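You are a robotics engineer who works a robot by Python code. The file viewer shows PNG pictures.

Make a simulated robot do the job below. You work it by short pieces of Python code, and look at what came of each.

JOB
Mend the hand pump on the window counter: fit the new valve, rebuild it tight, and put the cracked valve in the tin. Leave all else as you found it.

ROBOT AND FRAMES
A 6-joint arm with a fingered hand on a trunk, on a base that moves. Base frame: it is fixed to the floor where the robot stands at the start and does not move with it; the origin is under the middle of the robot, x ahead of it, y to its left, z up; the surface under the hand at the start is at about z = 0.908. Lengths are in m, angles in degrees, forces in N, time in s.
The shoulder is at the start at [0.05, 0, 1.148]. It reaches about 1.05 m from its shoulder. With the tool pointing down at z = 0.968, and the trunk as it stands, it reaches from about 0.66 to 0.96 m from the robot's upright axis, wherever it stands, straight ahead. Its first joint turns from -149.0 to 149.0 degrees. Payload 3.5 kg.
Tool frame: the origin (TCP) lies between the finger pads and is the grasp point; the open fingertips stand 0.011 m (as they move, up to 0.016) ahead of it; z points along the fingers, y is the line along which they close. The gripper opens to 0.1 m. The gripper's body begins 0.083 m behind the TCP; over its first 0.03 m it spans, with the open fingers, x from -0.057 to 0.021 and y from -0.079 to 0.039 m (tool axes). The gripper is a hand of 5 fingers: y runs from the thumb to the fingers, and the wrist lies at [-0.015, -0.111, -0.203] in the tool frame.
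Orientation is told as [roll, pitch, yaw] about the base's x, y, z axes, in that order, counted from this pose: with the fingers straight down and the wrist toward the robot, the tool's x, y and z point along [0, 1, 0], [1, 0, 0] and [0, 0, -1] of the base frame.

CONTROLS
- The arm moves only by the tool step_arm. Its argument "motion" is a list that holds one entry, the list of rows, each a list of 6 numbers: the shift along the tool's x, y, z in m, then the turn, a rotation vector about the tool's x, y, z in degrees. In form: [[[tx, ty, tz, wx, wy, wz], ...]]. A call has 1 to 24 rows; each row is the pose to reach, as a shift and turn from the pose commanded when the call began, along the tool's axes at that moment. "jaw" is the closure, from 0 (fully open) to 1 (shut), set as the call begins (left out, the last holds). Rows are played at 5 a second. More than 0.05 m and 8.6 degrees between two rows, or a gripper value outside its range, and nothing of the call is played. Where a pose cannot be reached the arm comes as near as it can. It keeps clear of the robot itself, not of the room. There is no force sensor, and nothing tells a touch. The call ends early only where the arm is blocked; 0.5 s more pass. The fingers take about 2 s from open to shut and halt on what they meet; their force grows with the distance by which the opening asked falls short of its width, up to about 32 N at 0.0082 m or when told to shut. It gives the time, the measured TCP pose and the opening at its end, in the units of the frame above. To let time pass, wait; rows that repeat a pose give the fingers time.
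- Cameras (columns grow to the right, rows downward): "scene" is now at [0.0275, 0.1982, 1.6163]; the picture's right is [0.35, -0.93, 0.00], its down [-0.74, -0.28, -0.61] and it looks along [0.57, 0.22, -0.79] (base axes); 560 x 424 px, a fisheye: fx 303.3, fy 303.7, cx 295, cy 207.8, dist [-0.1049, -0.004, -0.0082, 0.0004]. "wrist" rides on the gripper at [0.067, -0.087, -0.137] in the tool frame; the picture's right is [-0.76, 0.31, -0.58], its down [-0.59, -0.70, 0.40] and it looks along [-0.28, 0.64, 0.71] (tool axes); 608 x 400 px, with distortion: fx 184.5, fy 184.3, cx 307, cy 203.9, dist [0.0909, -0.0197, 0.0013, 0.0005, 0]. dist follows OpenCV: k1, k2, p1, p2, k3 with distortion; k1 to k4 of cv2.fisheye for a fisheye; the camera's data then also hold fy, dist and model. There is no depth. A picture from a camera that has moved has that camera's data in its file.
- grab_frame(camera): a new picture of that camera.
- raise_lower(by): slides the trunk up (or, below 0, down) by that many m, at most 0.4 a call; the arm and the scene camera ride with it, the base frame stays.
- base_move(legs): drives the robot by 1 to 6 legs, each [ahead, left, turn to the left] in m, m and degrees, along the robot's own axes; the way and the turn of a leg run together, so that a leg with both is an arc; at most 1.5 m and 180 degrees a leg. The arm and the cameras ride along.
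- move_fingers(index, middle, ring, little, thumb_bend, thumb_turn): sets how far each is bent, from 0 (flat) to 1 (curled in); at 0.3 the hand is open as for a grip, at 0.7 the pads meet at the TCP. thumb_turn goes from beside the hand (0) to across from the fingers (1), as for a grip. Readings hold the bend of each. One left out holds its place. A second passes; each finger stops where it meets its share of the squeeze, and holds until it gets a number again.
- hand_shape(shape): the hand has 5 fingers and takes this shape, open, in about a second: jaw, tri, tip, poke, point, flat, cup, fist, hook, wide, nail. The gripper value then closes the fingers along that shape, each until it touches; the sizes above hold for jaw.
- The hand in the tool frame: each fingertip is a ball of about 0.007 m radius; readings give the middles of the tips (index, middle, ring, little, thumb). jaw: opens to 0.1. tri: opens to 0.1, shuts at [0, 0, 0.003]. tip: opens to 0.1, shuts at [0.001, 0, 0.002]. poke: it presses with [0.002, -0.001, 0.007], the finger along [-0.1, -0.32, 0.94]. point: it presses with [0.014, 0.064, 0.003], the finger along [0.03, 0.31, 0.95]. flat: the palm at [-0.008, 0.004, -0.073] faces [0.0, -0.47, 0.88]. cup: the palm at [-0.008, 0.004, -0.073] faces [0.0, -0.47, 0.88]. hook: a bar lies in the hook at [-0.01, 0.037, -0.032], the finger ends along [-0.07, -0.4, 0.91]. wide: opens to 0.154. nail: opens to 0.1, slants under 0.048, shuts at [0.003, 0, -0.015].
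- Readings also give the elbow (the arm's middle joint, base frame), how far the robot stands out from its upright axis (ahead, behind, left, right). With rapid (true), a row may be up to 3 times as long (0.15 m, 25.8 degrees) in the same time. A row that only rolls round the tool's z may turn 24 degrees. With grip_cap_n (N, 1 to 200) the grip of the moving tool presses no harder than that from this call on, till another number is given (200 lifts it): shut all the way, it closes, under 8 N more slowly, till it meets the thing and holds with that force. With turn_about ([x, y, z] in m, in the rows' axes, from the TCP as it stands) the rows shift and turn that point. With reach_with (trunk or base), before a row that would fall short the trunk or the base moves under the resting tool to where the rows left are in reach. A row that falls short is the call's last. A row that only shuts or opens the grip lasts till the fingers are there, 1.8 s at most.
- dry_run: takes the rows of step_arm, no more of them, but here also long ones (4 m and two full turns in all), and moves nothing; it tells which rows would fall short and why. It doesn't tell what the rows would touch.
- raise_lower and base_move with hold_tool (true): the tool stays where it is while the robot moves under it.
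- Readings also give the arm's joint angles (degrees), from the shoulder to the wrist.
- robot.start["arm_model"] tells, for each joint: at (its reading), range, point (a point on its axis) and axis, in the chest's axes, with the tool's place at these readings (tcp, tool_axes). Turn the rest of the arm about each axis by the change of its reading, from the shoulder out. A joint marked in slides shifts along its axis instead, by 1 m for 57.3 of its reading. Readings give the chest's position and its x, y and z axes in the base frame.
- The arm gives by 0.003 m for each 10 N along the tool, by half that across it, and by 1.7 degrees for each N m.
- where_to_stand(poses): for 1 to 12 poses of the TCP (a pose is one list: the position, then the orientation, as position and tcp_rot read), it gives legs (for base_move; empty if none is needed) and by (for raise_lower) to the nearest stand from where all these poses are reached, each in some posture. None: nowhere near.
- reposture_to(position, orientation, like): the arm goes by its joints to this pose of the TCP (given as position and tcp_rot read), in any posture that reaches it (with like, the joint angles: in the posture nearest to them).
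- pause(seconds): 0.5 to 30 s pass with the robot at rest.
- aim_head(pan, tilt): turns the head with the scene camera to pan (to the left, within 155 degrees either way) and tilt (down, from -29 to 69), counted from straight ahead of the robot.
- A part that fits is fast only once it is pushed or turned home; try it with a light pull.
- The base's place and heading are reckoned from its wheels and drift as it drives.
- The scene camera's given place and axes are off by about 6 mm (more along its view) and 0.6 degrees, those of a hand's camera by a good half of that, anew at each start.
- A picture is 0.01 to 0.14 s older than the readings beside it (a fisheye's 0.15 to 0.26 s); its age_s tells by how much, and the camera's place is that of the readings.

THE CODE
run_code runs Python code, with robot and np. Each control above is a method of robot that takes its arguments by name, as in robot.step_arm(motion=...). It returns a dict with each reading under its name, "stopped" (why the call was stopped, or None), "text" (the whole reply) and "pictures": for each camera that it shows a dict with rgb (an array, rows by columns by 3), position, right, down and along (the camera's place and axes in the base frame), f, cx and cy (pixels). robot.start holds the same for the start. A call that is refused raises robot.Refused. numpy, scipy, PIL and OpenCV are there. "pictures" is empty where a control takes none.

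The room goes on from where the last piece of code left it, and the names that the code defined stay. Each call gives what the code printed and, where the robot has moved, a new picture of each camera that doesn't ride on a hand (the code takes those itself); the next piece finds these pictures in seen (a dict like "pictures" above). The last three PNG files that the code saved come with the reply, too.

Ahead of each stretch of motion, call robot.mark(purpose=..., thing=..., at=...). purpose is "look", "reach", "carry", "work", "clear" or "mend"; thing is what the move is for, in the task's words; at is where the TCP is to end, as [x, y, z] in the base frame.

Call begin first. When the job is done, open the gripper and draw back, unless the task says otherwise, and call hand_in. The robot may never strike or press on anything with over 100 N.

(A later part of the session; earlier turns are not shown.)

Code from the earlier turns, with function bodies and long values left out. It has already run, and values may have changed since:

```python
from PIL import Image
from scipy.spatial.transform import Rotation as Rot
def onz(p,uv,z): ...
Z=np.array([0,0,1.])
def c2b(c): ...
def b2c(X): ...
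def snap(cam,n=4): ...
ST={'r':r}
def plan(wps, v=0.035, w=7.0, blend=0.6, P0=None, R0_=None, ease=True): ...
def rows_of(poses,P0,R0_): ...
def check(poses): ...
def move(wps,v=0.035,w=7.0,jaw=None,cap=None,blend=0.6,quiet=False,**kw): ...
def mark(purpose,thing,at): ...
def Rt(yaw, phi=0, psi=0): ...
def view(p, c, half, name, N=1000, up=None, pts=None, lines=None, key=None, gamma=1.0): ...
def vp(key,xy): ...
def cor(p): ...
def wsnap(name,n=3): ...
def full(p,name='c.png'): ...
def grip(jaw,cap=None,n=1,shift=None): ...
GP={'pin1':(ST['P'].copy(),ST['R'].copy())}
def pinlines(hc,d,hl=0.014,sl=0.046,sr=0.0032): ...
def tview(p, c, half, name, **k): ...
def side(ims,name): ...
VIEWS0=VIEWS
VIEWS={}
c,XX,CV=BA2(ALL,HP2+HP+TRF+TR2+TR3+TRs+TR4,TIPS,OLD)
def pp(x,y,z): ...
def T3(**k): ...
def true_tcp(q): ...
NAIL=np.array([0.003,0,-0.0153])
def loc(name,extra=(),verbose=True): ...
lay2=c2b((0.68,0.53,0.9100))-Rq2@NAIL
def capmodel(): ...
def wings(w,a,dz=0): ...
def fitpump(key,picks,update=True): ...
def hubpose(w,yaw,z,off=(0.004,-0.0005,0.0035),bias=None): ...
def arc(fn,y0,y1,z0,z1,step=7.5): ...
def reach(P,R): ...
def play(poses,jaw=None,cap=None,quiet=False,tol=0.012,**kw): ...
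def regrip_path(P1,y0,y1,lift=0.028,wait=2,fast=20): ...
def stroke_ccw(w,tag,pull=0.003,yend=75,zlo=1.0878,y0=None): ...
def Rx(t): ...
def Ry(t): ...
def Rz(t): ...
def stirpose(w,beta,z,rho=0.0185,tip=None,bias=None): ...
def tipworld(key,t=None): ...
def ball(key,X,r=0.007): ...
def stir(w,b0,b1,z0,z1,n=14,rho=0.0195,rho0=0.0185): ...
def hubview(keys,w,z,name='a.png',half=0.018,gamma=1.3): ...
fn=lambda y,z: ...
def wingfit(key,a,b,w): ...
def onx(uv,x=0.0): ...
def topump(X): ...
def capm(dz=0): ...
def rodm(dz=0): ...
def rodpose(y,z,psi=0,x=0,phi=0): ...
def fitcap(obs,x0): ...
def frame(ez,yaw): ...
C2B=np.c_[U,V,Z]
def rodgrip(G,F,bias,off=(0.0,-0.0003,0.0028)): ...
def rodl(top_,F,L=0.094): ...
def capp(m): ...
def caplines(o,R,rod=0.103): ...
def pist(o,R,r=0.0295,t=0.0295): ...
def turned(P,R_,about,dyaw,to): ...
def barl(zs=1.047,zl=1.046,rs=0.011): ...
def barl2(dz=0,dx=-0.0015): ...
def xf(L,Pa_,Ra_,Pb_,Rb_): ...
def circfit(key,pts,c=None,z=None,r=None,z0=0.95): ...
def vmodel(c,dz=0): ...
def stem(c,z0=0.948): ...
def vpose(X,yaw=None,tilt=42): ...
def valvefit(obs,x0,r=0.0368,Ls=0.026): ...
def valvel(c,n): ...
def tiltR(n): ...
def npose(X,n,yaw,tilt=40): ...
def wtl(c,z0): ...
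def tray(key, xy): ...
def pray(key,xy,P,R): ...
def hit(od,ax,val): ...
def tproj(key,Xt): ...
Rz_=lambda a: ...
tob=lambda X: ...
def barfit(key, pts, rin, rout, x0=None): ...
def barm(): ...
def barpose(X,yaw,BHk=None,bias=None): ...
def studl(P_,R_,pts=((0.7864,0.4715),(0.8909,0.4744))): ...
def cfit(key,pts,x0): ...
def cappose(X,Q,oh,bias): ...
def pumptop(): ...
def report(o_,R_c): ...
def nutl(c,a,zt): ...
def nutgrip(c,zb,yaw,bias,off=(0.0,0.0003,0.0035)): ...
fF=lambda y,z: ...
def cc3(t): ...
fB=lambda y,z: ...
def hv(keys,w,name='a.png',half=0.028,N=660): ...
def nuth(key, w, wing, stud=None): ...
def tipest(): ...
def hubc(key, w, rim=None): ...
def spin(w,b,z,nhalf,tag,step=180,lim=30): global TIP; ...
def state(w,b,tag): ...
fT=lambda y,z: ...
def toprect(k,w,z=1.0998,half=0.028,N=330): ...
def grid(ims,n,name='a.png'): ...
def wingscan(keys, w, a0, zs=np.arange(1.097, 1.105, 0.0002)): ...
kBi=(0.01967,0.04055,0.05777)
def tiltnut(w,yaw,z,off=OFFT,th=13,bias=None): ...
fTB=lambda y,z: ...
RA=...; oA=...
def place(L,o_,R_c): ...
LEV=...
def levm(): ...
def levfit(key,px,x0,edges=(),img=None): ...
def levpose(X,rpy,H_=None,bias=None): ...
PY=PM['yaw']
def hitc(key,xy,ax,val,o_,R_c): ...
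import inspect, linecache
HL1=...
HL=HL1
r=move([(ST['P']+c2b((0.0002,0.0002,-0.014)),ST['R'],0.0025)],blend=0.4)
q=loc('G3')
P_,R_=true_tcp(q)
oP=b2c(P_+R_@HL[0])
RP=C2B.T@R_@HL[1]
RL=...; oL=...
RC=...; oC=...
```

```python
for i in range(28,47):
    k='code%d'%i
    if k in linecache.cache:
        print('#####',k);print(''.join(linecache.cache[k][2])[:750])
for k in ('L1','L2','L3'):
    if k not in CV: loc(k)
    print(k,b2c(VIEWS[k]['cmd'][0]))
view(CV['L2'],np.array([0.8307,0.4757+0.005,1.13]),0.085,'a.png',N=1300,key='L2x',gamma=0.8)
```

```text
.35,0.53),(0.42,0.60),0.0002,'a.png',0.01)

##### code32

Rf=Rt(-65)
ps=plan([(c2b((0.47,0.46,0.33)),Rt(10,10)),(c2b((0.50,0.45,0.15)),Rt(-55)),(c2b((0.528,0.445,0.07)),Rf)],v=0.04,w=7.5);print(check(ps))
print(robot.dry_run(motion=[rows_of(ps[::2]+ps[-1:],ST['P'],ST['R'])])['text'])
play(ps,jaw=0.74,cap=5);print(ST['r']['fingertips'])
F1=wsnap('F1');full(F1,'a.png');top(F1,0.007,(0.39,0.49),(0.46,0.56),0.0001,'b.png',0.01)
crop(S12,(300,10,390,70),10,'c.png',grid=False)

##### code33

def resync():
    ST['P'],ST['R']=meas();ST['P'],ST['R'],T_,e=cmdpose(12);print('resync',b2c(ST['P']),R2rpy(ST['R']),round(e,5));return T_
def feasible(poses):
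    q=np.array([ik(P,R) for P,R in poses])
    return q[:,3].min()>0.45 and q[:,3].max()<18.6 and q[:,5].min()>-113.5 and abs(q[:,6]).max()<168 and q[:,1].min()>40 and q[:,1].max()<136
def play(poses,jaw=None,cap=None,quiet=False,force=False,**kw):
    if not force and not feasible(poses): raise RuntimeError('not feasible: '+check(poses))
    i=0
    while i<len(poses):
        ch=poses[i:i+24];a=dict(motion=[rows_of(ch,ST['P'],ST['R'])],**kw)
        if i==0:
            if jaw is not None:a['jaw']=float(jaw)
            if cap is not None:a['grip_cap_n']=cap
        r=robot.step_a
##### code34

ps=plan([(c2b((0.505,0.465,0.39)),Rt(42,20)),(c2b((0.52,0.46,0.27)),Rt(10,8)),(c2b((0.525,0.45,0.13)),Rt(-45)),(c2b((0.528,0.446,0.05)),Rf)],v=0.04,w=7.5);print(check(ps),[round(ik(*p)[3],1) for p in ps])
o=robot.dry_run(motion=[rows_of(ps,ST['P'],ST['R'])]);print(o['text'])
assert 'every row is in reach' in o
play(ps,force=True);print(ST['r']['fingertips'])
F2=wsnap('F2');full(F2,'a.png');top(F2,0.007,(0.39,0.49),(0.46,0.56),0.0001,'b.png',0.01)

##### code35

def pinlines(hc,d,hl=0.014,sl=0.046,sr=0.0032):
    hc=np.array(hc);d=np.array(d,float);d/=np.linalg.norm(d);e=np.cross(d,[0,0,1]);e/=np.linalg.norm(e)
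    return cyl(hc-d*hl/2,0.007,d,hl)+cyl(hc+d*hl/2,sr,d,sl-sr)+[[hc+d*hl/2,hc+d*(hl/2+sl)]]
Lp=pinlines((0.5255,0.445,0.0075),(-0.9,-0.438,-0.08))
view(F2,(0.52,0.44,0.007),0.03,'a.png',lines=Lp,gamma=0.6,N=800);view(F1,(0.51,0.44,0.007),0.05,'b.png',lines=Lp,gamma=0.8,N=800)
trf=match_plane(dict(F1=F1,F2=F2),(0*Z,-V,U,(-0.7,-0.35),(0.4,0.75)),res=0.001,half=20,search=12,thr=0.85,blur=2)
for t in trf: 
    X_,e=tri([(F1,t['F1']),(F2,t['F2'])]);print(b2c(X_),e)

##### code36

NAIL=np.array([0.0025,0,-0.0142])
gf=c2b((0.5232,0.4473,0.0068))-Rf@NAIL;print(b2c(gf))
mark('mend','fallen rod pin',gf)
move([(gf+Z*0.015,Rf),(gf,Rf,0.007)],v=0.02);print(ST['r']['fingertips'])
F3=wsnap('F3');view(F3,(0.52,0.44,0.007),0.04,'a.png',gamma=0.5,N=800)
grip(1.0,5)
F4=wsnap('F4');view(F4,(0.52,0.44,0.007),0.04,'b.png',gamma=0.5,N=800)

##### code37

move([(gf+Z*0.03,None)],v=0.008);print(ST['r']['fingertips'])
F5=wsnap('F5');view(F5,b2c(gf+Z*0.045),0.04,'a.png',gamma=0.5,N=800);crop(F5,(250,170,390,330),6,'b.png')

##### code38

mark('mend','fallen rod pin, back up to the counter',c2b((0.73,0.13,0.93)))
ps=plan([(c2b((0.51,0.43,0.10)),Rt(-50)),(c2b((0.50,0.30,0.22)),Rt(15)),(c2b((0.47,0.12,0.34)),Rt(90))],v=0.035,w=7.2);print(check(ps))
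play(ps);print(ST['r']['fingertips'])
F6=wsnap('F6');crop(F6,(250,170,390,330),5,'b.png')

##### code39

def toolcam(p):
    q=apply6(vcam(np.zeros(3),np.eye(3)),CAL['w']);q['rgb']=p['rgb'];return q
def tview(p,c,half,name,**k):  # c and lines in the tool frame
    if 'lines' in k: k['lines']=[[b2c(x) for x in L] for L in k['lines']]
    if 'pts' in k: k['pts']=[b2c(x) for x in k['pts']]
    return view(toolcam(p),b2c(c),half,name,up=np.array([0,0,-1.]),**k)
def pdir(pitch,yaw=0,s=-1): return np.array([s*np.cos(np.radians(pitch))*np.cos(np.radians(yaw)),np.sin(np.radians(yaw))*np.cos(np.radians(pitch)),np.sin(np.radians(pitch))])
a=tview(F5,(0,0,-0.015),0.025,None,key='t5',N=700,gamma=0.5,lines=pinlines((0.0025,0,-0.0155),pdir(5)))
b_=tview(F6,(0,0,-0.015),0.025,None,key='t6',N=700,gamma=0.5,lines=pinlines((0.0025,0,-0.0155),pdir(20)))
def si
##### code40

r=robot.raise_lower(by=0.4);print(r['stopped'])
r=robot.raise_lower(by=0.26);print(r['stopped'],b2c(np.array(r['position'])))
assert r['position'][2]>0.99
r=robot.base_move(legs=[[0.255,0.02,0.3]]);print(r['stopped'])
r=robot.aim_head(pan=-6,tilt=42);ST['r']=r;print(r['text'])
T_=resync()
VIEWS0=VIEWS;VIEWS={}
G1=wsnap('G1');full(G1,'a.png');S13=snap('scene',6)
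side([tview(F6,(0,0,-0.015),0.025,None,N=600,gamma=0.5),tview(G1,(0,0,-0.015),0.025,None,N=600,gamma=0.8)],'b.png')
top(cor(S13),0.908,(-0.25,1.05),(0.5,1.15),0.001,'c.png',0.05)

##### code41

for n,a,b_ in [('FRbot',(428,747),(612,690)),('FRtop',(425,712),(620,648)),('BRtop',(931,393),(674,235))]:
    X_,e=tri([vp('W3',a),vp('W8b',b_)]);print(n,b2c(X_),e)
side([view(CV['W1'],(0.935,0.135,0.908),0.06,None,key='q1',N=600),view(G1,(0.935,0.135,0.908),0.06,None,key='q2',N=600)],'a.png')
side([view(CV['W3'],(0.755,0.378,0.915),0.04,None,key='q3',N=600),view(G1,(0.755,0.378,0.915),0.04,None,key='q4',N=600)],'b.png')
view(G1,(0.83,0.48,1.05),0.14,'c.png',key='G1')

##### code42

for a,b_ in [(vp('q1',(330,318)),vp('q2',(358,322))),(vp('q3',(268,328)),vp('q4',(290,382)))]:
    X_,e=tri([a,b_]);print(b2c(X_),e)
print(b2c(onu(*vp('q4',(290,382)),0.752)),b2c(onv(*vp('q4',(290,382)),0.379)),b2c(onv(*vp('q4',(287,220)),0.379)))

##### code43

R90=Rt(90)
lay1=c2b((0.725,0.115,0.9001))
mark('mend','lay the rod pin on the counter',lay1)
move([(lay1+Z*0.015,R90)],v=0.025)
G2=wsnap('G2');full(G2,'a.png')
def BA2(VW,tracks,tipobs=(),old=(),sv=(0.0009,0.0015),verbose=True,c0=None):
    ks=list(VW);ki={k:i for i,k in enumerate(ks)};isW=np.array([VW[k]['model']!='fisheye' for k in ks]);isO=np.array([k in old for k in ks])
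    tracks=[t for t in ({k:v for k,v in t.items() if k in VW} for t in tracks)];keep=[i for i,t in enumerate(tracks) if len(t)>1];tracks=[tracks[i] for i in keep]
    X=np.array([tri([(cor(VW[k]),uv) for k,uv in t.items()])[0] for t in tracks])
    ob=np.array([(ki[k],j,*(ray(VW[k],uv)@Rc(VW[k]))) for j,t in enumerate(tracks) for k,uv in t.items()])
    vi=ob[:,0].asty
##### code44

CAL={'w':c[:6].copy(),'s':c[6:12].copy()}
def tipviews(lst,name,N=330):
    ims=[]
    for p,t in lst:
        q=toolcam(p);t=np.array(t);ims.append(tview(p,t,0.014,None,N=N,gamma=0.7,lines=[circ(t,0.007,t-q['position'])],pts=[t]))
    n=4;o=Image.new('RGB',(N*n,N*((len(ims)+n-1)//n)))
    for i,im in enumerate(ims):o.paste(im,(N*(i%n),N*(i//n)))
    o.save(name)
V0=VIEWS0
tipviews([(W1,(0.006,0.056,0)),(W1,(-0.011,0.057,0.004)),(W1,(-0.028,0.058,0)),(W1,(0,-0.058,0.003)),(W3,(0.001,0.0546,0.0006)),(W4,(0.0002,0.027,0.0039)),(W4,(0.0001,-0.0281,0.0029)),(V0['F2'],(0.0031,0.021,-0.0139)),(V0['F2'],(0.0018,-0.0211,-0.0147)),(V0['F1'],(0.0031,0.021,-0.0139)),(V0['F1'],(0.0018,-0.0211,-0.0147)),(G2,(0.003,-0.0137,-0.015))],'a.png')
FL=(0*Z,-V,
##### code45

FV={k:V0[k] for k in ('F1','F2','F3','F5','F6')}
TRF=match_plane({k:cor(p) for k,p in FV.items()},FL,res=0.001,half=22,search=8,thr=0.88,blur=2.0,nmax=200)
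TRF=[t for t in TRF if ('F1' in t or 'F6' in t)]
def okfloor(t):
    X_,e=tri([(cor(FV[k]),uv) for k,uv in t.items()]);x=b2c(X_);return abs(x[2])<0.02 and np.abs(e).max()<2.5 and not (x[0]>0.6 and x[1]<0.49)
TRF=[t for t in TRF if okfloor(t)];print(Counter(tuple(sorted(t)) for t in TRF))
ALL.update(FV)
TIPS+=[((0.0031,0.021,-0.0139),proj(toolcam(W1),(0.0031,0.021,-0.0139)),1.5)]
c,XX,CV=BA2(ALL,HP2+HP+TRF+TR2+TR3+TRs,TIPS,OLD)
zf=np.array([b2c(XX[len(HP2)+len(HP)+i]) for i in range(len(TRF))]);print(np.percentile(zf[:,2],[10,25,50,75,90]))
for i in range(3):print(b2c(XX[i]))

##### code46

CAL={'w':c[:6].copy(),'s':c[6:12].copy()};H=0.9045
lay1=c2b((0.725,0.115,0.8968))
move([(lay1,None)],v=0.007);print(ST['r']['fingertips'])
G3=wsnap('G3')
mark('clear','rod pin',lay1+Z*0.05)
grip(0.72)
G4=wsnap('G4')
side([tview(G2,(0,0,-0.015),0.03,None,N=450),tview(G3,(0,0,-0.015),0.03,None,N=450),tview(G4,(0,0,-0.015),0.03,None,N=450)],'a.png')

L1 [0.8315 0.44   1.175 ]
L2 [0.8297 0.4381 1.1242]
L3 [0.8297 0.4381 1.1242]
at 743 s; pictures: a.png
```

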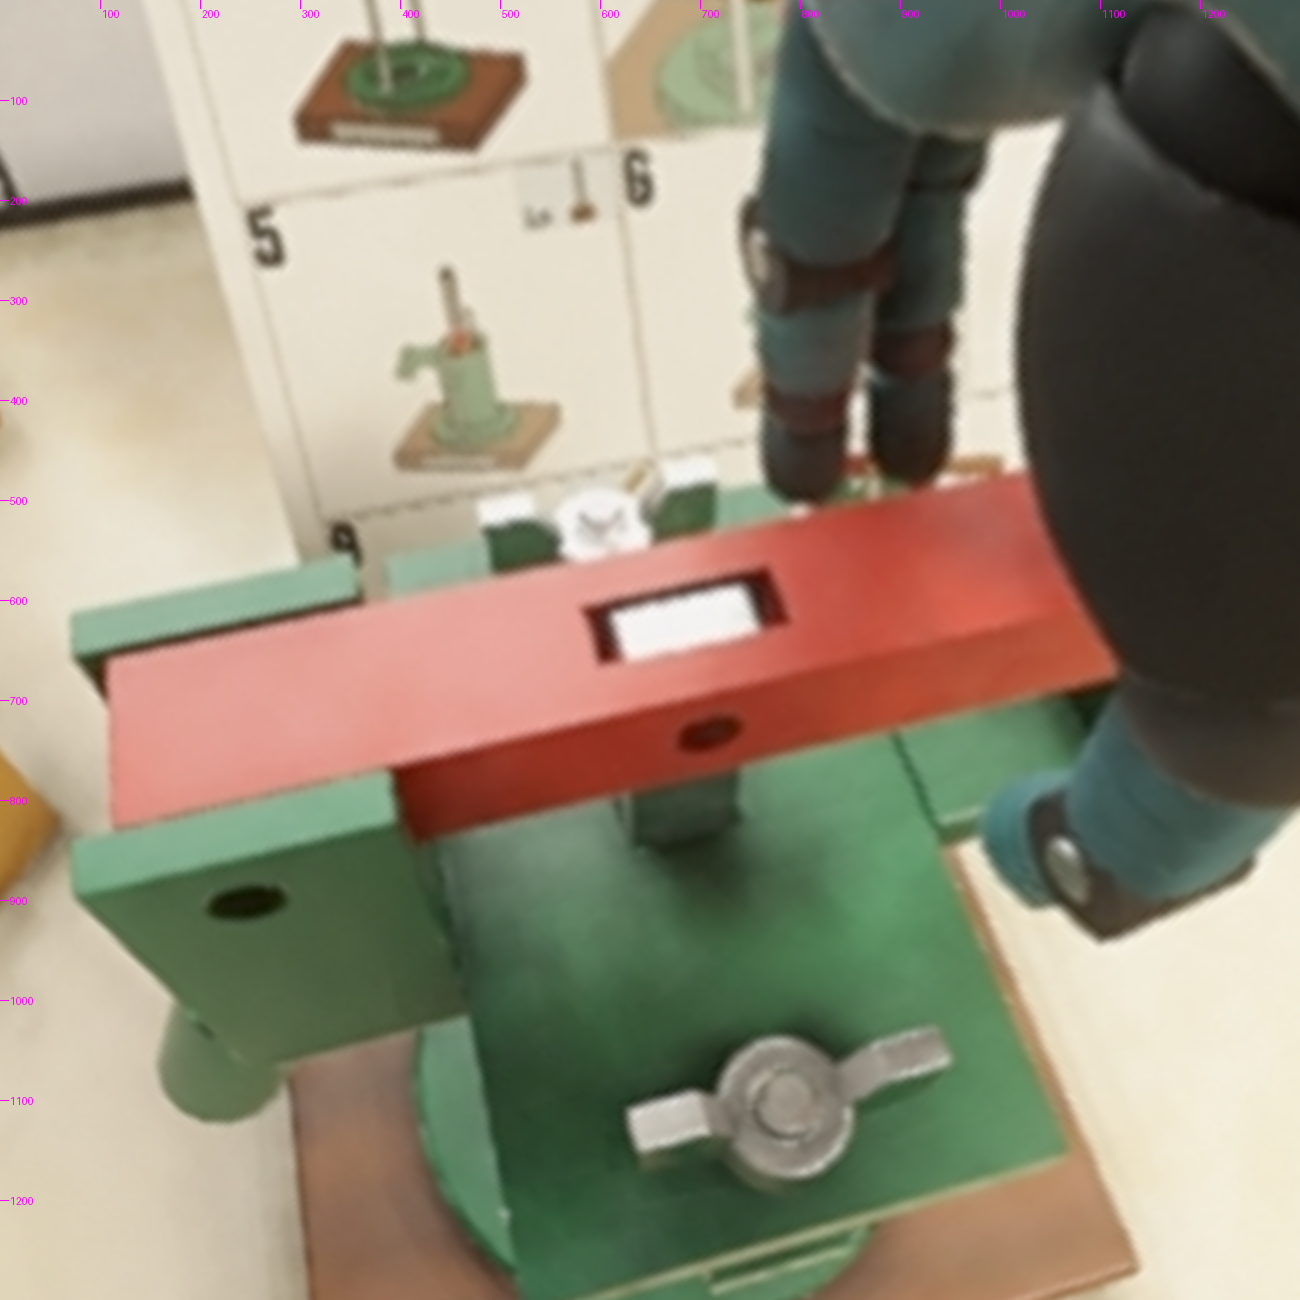

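```python
oL0,RL0,_=levfit('L2x',dict(LB=(106,660),hr=(710,733),sLB=(583,608),sRB=(768,568),sLF=(600,664),sRF=(790,622)),[0.831,0.476,1.135,0,0,0],edges=[((0.0114,0),(480,580)),((0.0114,0),(1000,477)),((-0.0114,-0.022),(500,822)),((-0.0114,-0.022),(1050,686)),((-0.0114,0),(500,744)),((-0.0114,0),(950,638))],img='L2')
oC0,RC0=fitcap([('L2x',n,xy) for n,xy in [('FR',(1070,1156)),('kFo',(75,897)),('kFi',(397,817)),('kBo',(73,617)),(kBi,(357,553)),('BL',(388,566))]],[0.8307,0.4757,1.078,0,0,-0.8])
print('orig lever in cap frame',RC0.T@(oL0-oC0),Rot.from_matrix(RC0.T@RL0).as_euler('xyz',degrees=True))
print('now',RC.T@(oL-oC),Rot.from_matrix(RC.T@RL).as_euler('xyz',degrees=True))
for key,o_,R_c,pts in (('L2x',oC0,RC0,dict(LB=(106,660),sLB=(583,608),sRB=(768,568),sLF=(600,664),sRF=(790,622),rodL=(609,618),rodR=(748,587))),('G3',oC,RC,dict(LB=(136,562),LF=(106,726),sLB=(586,595),sRB=(778,588),sLF=(590,659),sRF=(785,651),rodL=(610,604),rodR=(753,598)))):
    print(key,{n:np.round(hitc(key,xy,2,0.057 if 'rod' not in n else 0.054,o_,R_c)[:2]*1000,1).tolist() for n,xy in pts.items()})
print(hitc('L2x',(247,903),0,-0.0197,oC0,RC0),hitc('L2x',(710,733),0,-0.0114,oC0,RC0))
print(hitc('G3',(225,821),0,-0.0197,oC,RC),hitc('G3',(688,740),0,-0.0114,oC,RC))
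```

```text
o [0.83   0.476  1.1369] pump [-0.0078  0.0045  1.1369] rpy [ 0.78 -2.3  -0.59] rms 0.28 sd [0.3  0.14 0.47 0.56 0.51 0.35]
o [0.8302 0.4757 1.0782] pump [-0.0076  0.0043  1.0782] rpy [ 0.8  0.7 -0.9] res [0.3, 0.1, 0.3, -0.3, -0.3, 0.5, 0.6, -0.3, -1.0, 0.1, -0.1, -0.2]
orig lever in cap frame [-0.0009  0.001   0.0586] [ 0.0151 -2.9994  0.387 ]
now [-0.0005  0.0019  0.0593] [-1.8117 -1.9345 -0.9244]
L2x {'LB': [11.9, 72.4], 'sLB': [4.7, 13.3], 'sRB': [5.0, -11.8], 'sLF': [-4.2, 13.2], 'sRF': [-4.1, -11.8], 'rodL': [4.5, 10.0], 'rodR': [4.8, -9.2]}
G3 {'LB': [12.5, 72.3], 'LF': [-10.9, 72.5], 'sLB': [5.3, 14.2], 'sRB': [5.4, -10.6], 'sLF': [-4.0, 13.9], 'sRF': [-3.8, -10.6], 'rodL': [5.6, 11.1], 'rodR': [5.8, -7.6]}
[-0.0197  0.0604  0.0461] [-0.0114  0.0005  0.0465]
[-0.0197  0.0602  0.0467] [-0.0114  0.0017  0.0477]
at 743 s; pictures: none, as the robot has not moved
```

```python
for k in ('G6','G7','G8','G10','G11'): print(k,VIEWS[k]['tips'].tolist())
ims=[tview(VIEWS[k],(0.02,-0.005,-0.015),0.055,None,N=620,gamma=0.8,pts=[(0.003,0,-0.0153)]) for k in ('G7','G9','G10','G11')]
o=Image.new('RGB',(1240,1240))
for i,im in enumerate(ims): o.paste(im,(620*(i%2),620*(i//2)))
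o.save('a.png')
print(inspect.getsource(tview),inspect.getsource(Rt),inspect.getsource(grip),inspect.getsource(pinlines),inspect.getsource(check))
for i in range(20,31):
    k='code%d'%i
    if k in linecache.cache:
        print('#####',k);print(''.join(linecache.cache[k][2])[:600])
print(list(VIEWS0.keys()))
```

```text
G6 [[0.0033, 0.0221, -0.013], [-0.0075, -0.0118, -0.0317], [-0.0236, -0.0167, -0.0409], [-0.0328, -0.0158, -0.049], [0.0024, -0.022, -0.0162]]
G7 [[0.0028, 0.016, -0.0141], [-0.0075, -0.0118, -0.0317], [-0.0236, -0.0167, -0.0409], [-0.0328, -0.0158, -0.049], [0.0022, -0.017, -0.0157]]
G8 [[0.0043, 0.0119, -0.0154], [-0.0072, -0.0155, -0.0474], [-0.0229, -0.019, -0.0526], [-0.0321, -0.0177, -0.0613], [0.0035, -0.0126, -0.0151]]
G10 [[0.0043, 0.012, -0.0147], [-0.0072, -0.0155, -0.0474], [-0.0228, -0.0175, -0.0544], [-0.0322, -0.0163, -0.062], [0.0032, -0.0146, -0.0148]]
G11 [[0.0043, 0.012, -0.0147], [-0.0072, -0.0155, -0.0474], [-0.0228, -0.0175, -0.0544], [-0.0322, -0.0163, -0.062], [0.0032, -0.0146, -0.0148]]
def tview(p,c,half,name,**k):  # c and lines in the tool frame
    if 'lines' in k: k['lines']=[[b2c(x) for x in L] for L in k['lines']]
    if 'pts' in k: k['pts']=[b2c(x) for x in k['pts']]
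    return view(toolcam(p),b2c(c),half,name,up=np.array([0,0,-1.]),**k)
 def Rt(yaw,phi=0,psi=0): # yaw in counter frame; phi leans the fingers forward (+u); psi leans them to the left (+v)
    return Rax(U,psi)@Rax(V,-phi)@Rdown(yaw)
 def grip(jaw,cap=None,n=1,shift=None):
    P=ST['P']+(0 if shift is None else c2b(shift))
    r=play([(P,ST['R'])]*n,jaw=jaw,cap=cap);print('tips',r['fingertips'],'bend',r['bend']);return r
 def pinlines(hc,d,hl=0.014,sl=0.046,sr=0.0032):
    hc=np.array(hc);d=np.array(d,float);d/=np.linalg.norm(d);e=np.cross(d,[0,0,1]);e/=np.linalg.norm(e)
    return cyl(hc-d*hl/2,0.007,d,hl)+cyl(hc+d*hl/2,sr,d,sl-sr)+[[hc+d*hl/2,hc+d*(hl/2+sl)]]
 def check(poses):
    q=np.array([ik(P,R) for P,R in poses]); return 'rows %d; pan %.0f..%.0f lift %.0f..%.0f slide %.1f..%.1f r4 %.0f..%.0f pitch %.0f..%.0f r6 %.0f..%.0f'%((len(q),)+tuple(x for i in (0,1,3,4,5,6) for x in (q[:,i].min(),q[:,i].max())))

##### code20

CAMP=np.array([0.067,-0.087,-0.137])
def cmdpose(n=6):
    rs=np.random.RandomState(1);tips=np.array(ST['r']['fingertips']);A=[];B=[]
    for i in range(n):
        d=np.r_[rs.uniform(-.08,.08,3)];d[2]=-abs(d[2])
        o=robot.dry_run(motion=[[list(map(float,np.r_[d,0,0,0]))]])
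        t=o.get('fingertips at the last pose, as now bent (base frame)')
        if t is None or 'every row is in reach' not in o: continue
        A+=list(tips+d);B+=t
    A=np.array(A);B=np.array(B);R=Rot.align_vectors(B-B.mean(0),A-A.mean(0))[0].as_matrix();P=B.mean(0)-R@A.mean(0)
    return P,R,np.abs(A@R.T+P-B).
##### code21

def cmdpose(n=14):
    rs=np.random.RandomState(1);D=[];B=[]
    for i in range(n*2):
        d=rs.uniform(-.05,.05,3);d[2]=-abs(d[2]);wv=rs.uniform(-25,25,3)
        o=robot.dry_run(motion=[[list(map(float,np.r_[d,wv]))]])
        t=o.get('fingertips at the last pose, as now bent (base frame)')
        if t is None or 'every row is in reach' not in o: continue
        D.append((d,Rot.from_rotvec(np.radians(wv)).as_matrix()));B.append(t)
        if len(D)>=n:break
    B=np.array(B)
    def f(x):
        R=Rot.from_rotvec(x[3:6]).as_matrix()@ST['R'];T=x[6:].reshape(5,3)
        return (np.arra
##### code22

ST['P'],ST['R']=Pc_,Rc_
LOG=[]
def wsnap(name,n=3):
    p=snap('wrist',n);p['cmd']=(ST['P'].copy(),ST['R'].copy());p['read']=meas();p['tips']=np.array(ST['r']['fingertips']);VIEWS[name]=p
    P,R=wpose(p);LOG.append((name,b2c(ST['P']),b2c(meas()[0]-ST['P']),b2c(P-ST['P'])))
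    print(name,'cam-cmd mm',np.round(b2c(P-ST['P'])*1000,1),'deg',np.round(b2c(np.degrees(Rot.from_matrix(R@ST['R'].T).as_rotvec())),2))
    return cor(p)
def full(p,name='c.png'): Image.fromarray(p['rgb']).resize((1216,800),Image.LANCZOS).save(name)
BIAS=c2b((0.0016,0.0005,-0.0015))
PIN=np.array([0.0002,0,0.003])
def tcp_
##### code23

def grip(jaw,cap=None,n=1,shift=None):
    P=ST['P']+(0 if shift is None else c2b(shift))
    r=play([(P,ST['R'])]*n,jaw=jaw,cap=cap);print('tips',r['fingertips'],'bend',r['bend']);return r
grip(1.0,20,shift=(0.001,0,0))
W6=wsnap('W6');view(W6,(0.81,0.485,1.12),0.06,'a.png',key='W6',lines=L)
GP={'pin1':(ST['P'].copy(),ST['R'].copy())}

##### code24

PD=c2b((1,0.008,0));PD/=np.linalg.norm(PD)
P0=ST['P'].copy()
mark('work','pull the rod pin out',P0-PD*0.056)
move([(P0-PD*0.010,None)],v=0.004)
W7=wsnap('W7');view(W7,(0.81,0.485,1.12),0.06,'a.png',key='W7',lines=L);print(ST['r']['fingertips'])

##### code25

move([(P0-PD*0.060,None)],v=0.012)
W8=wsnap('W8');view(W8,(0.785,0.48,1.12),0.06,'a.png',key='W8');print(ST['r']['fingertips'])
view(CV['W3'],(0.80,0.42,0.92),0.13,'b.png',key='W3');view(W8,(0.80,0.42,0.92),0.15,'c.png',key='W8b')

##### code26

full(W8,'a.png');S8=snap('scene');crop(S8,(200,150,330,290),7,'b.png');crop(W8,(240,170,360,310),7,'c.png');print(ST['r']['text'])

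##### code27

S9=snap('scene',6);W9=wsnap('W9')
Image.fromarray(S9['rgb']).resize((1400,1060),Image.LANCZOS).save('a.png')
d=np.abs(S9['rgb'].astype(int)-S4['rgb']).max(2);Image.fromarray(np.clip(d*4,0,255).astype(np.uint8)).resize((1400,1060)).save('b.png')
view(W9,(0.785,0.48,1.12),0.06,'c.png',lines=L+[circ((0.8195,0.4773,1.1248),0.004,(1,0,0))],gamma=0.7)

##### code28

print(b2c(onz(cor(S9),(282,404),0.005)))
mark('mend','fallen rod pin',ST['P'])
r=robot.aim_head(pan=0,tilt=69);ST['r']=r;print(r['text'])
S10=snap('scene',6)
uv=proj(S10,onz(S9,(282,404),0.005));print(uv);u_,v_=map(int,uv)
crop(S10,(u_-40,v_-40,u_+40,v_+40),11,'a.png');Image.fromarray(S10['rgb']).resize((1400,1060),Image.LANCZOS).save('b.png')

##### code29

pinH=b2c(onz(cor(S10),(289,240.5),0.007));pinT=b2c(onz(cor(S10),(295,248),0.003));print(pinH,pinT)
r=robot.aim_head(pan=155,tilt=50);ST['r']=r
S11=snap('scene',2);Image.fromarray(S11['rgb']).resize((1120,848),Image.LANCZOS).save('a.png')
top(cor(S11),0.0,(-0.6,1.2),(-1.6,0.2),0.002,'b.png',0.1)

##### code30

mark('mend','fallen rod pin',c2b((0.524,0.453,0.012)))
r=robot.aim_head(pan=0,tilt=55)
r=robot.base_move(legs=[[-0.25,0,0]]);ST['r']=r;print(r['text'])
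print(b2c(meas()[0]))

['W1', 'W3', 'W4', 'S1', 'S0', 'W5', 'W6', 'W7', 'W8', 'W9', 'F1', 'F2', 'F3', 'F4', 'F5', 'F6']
at 743 s; pictures: a.png
```

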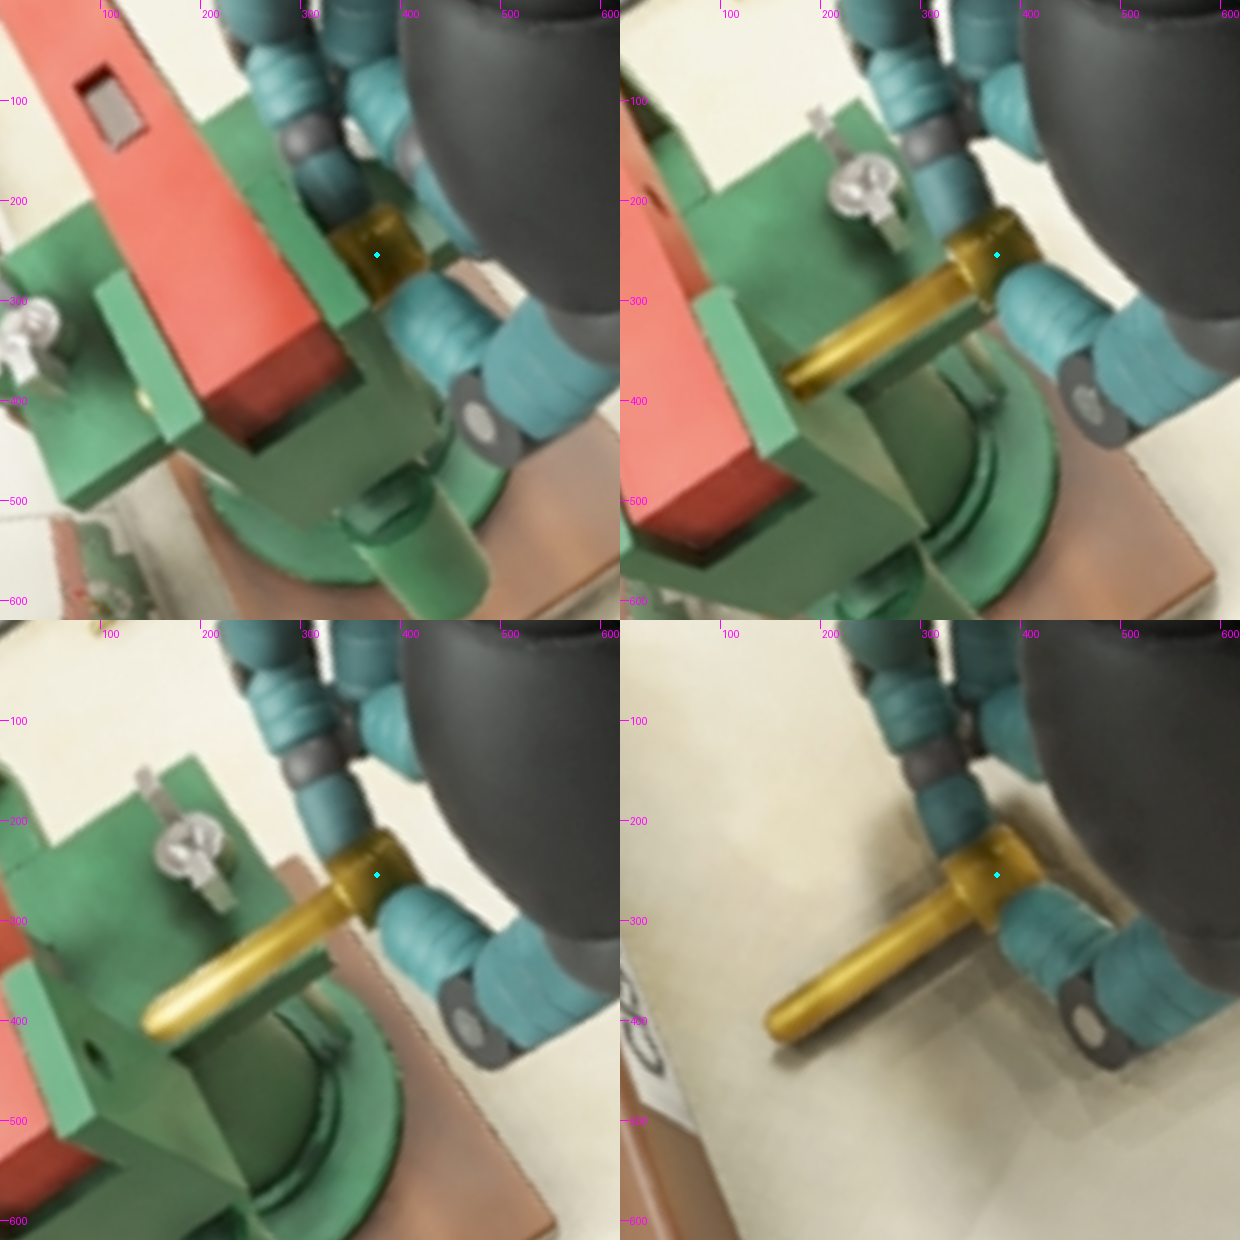

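```python
P0=ST['P'].copy()
mark('clear','lever',P0+Z*0.05)
grip(0.58,n=2,shift=(0,-0.0003,-0.0006))
wsnap('K1',4);q=loc('K1')
view(q,pp(0,0.005,1.13),0.085,'a.png',N=1300,key='K1',gamma=0.8)
```

```text
t 744.7 tcp(c) [0.8386 0.4187 1.1315] err mm [-0.2 -0.8  0.1] rot err [0.1 0.2 0.1] gap 0.0403 stop None q [-11.5, 102.1, 0.0, 7.7, -6.3, -66.3, 16.5] chestz 1.2056
tips [[0.0086, 0.0277, 0.0041], [-0.0092, 0.0274, 0.0035], [-0.0239, -0.0167, -0.0418], [-0.0334, -0.0165, -0.0489], [-0.0012, -0.0294, 0.003]] bend [0.52, 0.53, 0.94, 0.96, 0.53, 1.0]
K1 cam-cmd mm [ 0.4 -0.3  1.3] deg [-0.04  0.1   0.21]
K1 n 192 med px 0.12 true-cmd mm [ 0.7 -0.7  1.1] deg [-0.06  0.06  0.2 ]
at 745 s; pictures: scene, a.png
```

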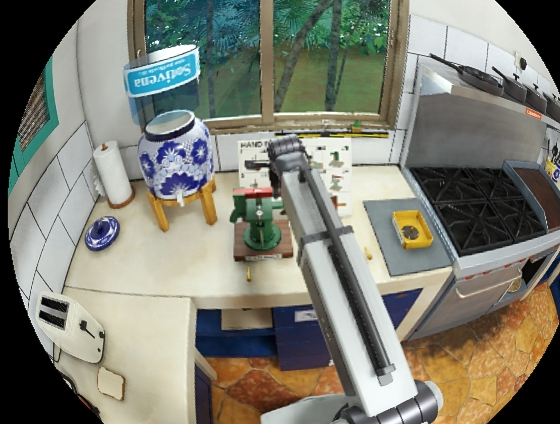

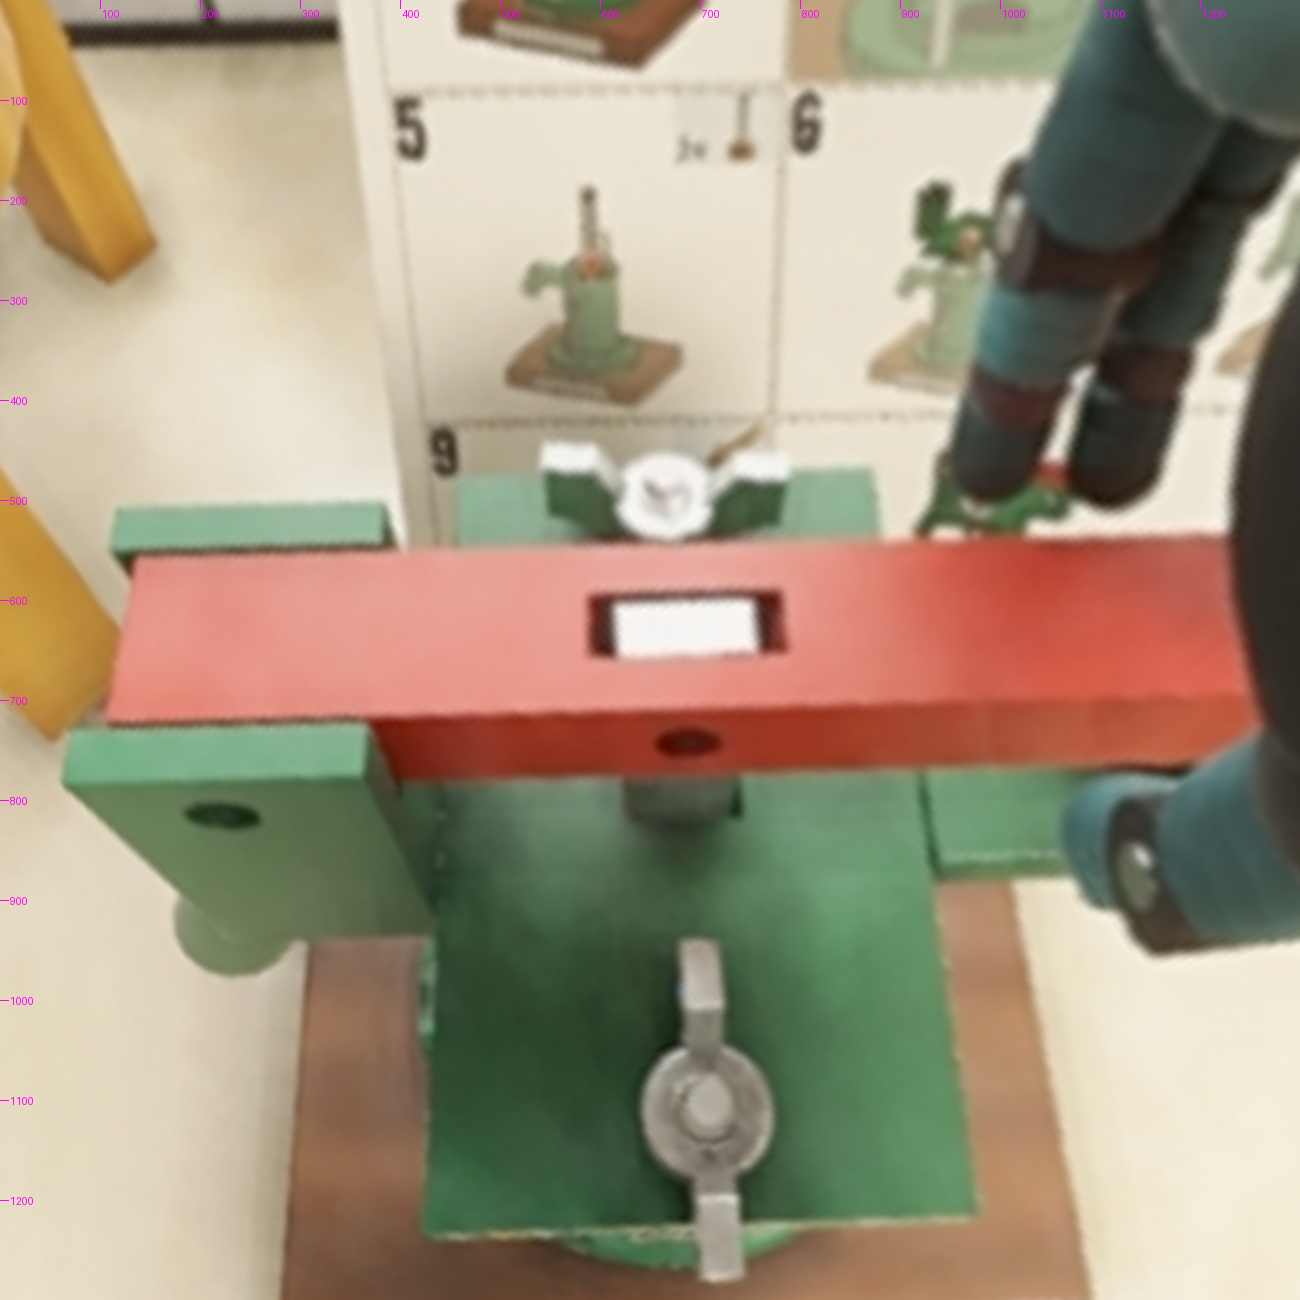

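```python
S=cor(snap('scene',6))
ims=[view(CV['K1'],(0.70,0.53,0.91),0.06,None,N=600,key='k1p'),view(CV['G12'] if 'G12' in CV else cor(VIEWS['G12']),(0.70,0.53,0.91),0.06,None,N=600,key='g12p')]
side(ims,'a.png')
side([view(S,(0.70,0.53,0.91),0.06,None,N=600,key='sp1'),view(S,(0.745,0.113,0.91),0.06,None,N=600,key='sp2')],'b.png')
full(CV['K1'],'c.png')
```

```text
at 745 s; pictures: a.png, b.png, c.png
```

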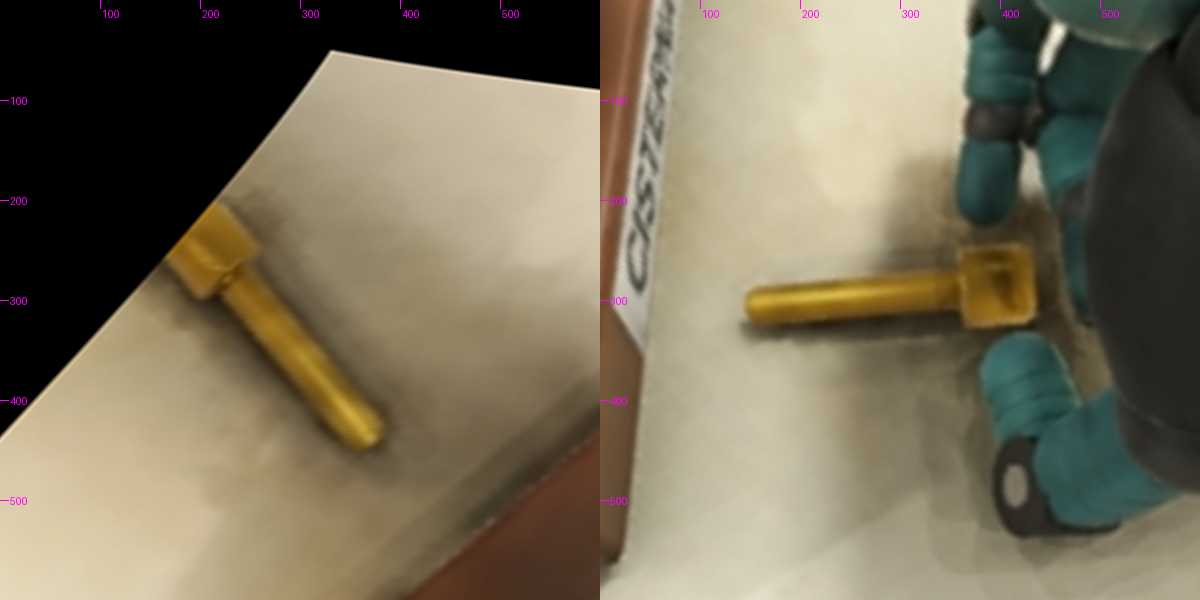

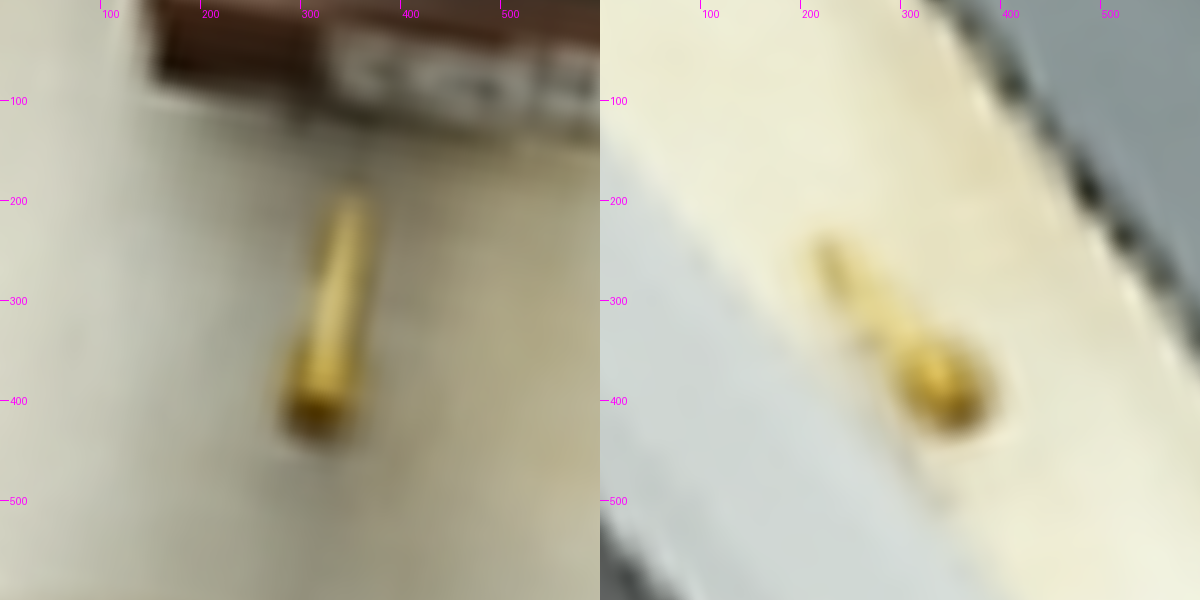

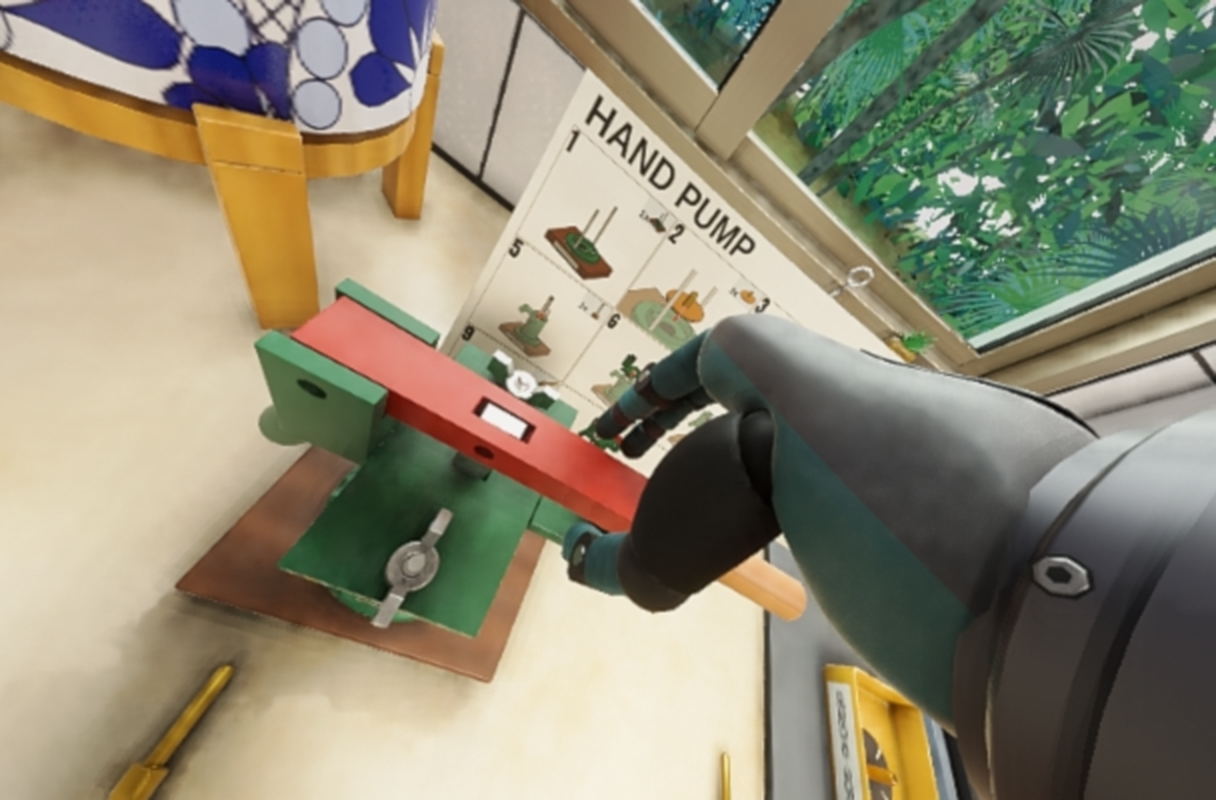

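```python
for key,pts in (('k1p',dict(neck=(226,277),tip=(372,441),hc=(205,248))),('g12p',dict(neck=(361,286),tip=(146,306),hc=(397,285),end=(435,283)))):
    print(key,{n:np.round(b2c(onz(*vp(key,xy),0.9105 if n!='tip' else 0.907)),4).tolist() for n,xy in pts.items()})
print(T3(k1p=(372,441),g12p=(146,306)),T3(k1p=(226,277),g12p=(361,286)))
print(b2c(lay2), b2c(VIEWS['G12']['cmd'][0]))
Rq=Rt(-90,20);Rq2=Rt(-90,15)
pre=c2b((0.680,0.529,0.945))-Rq2@NAIL
P0=ST['P'].copy()
w1=[(P0+Z*0.03,ST['R'],0.015),(c2b((0.79,0.43,1.19)),Rt(-12,3),0.03)]
ps=plan(w1);print(check(ps))
w2=[(c2b((0.72,0.48,1.15)),Rt(-50,10)),(c2b((0.685,0.525,1.04)),Rt(-85,15)),(pre,Rq2,0.025)]
ps2=plan(w2,v=0.04,w=8,P0=ps[-1][0],R0_=ps[-1][1]);print(check(ps2))
print(robot.dry_run(motion=[rows_of(ps2[::2][-20:]+ps2[-1:],ST['P'],ST['R'])])['text'])
```

```text
k1p {'neck': [0.687, 0.5216, 0.9105], 'tip': [0.7306, 0.5231, 0.907], 'hc': [0.6797, 0.5221, 0.9105]}
g12p {'neck': [0.6875, 0.5281, 0.9105], 'tip': [0.7312, 0.5269, 0.907], 'hc': [0.6802, 0.5285, 0.9105], 'end': [0.6725, 0.5287, 0.9105]}
(array([0.7311, 0.5239, 0.9026]), np.float64(1.0)) (array([0.6857, 0.5226, 0.9017]), np.float64(0.6))
[0.6811 0.53   0.8944] [0.6811 0.53   0.8944]
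rows 6; pan -16..-11 lift 103..108 slide 5.6..7.8 r4 -18..-6 pitch -72..-67 r6 16..28
rows 15; pan -37..-18 lift 82..108 slide 4.0..6.7 r4 -43..-20 pitch -100..-73 r6 32..133
every row is in reach
fingertips at the last pose, as now bent (base frame): [[0.509, 0.686, 0.928], [0.493, 0.68, 0.923], [0.454, 0.716, 0.963], [0.444, 0.711, 0.968], [0.482, 0.738, 0.926]]
at 745 s; pictures: scene
```

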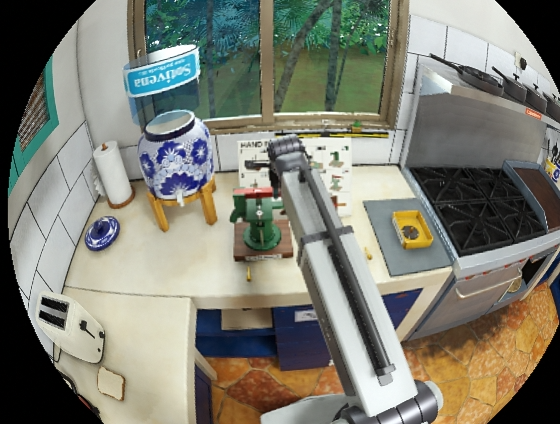

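```python
play(ps,quiet=True)
pre=c2b((0.680,0.526,0.942))-Rq2@NAIL
mark('reach','pivot pin',c2b((0.680,0.526,0.910))-Rq2@NAIL)
r=robot.hand_shape(shape='nail');ST['r']=r
w2=[(c2b((0.72,0.48,1.15)),Rt(-50,10)),(c2b((0.683,0.522,1.03)),Rt(-85,15)),(pre,Rq2,0.025)]
r=move(w2,v=0.04,w=8,jaw=0.72,cap=5);print(r['fingertips'])
snap('wrist',1);wsnap('K2',4);q=loc('K2')
view(q,(0.70,0.526,0.91),0.05,'a.png',N=1000,key='K2');full(q,'b.png')
```

```text
t 751.1 tcp(c) [0.6822 0.5268 0.927 ] err mm [1.1 0.8 0.6] rot err [ 0.1 -0.3 -0. ] gap 0.028 stop None q [-37.1, 81.6, 0.0, 6.6, -37.5, -94.2, 132.9] chestz 1.2046
[[0.0029, 0.0201, -0.0145], [-0.0092, -0.0115, -0.0336], [-0.0239, -0.0167, -0.0418], [-0.0337, -0.0157, -0.0491], [0.0013, -0.0224, -0.015]]
K2 cam-cmd mm [1.  1.  0.9] deg [ 0.03 -0.33  0.1 ]
K2 n 8 med px 0.36 true-cmd mm [ 0.3 -0.7  1. ] deg [-0.11 -0.31  0.11]
at 751 s; pictures: scene, a.png, b.png
```

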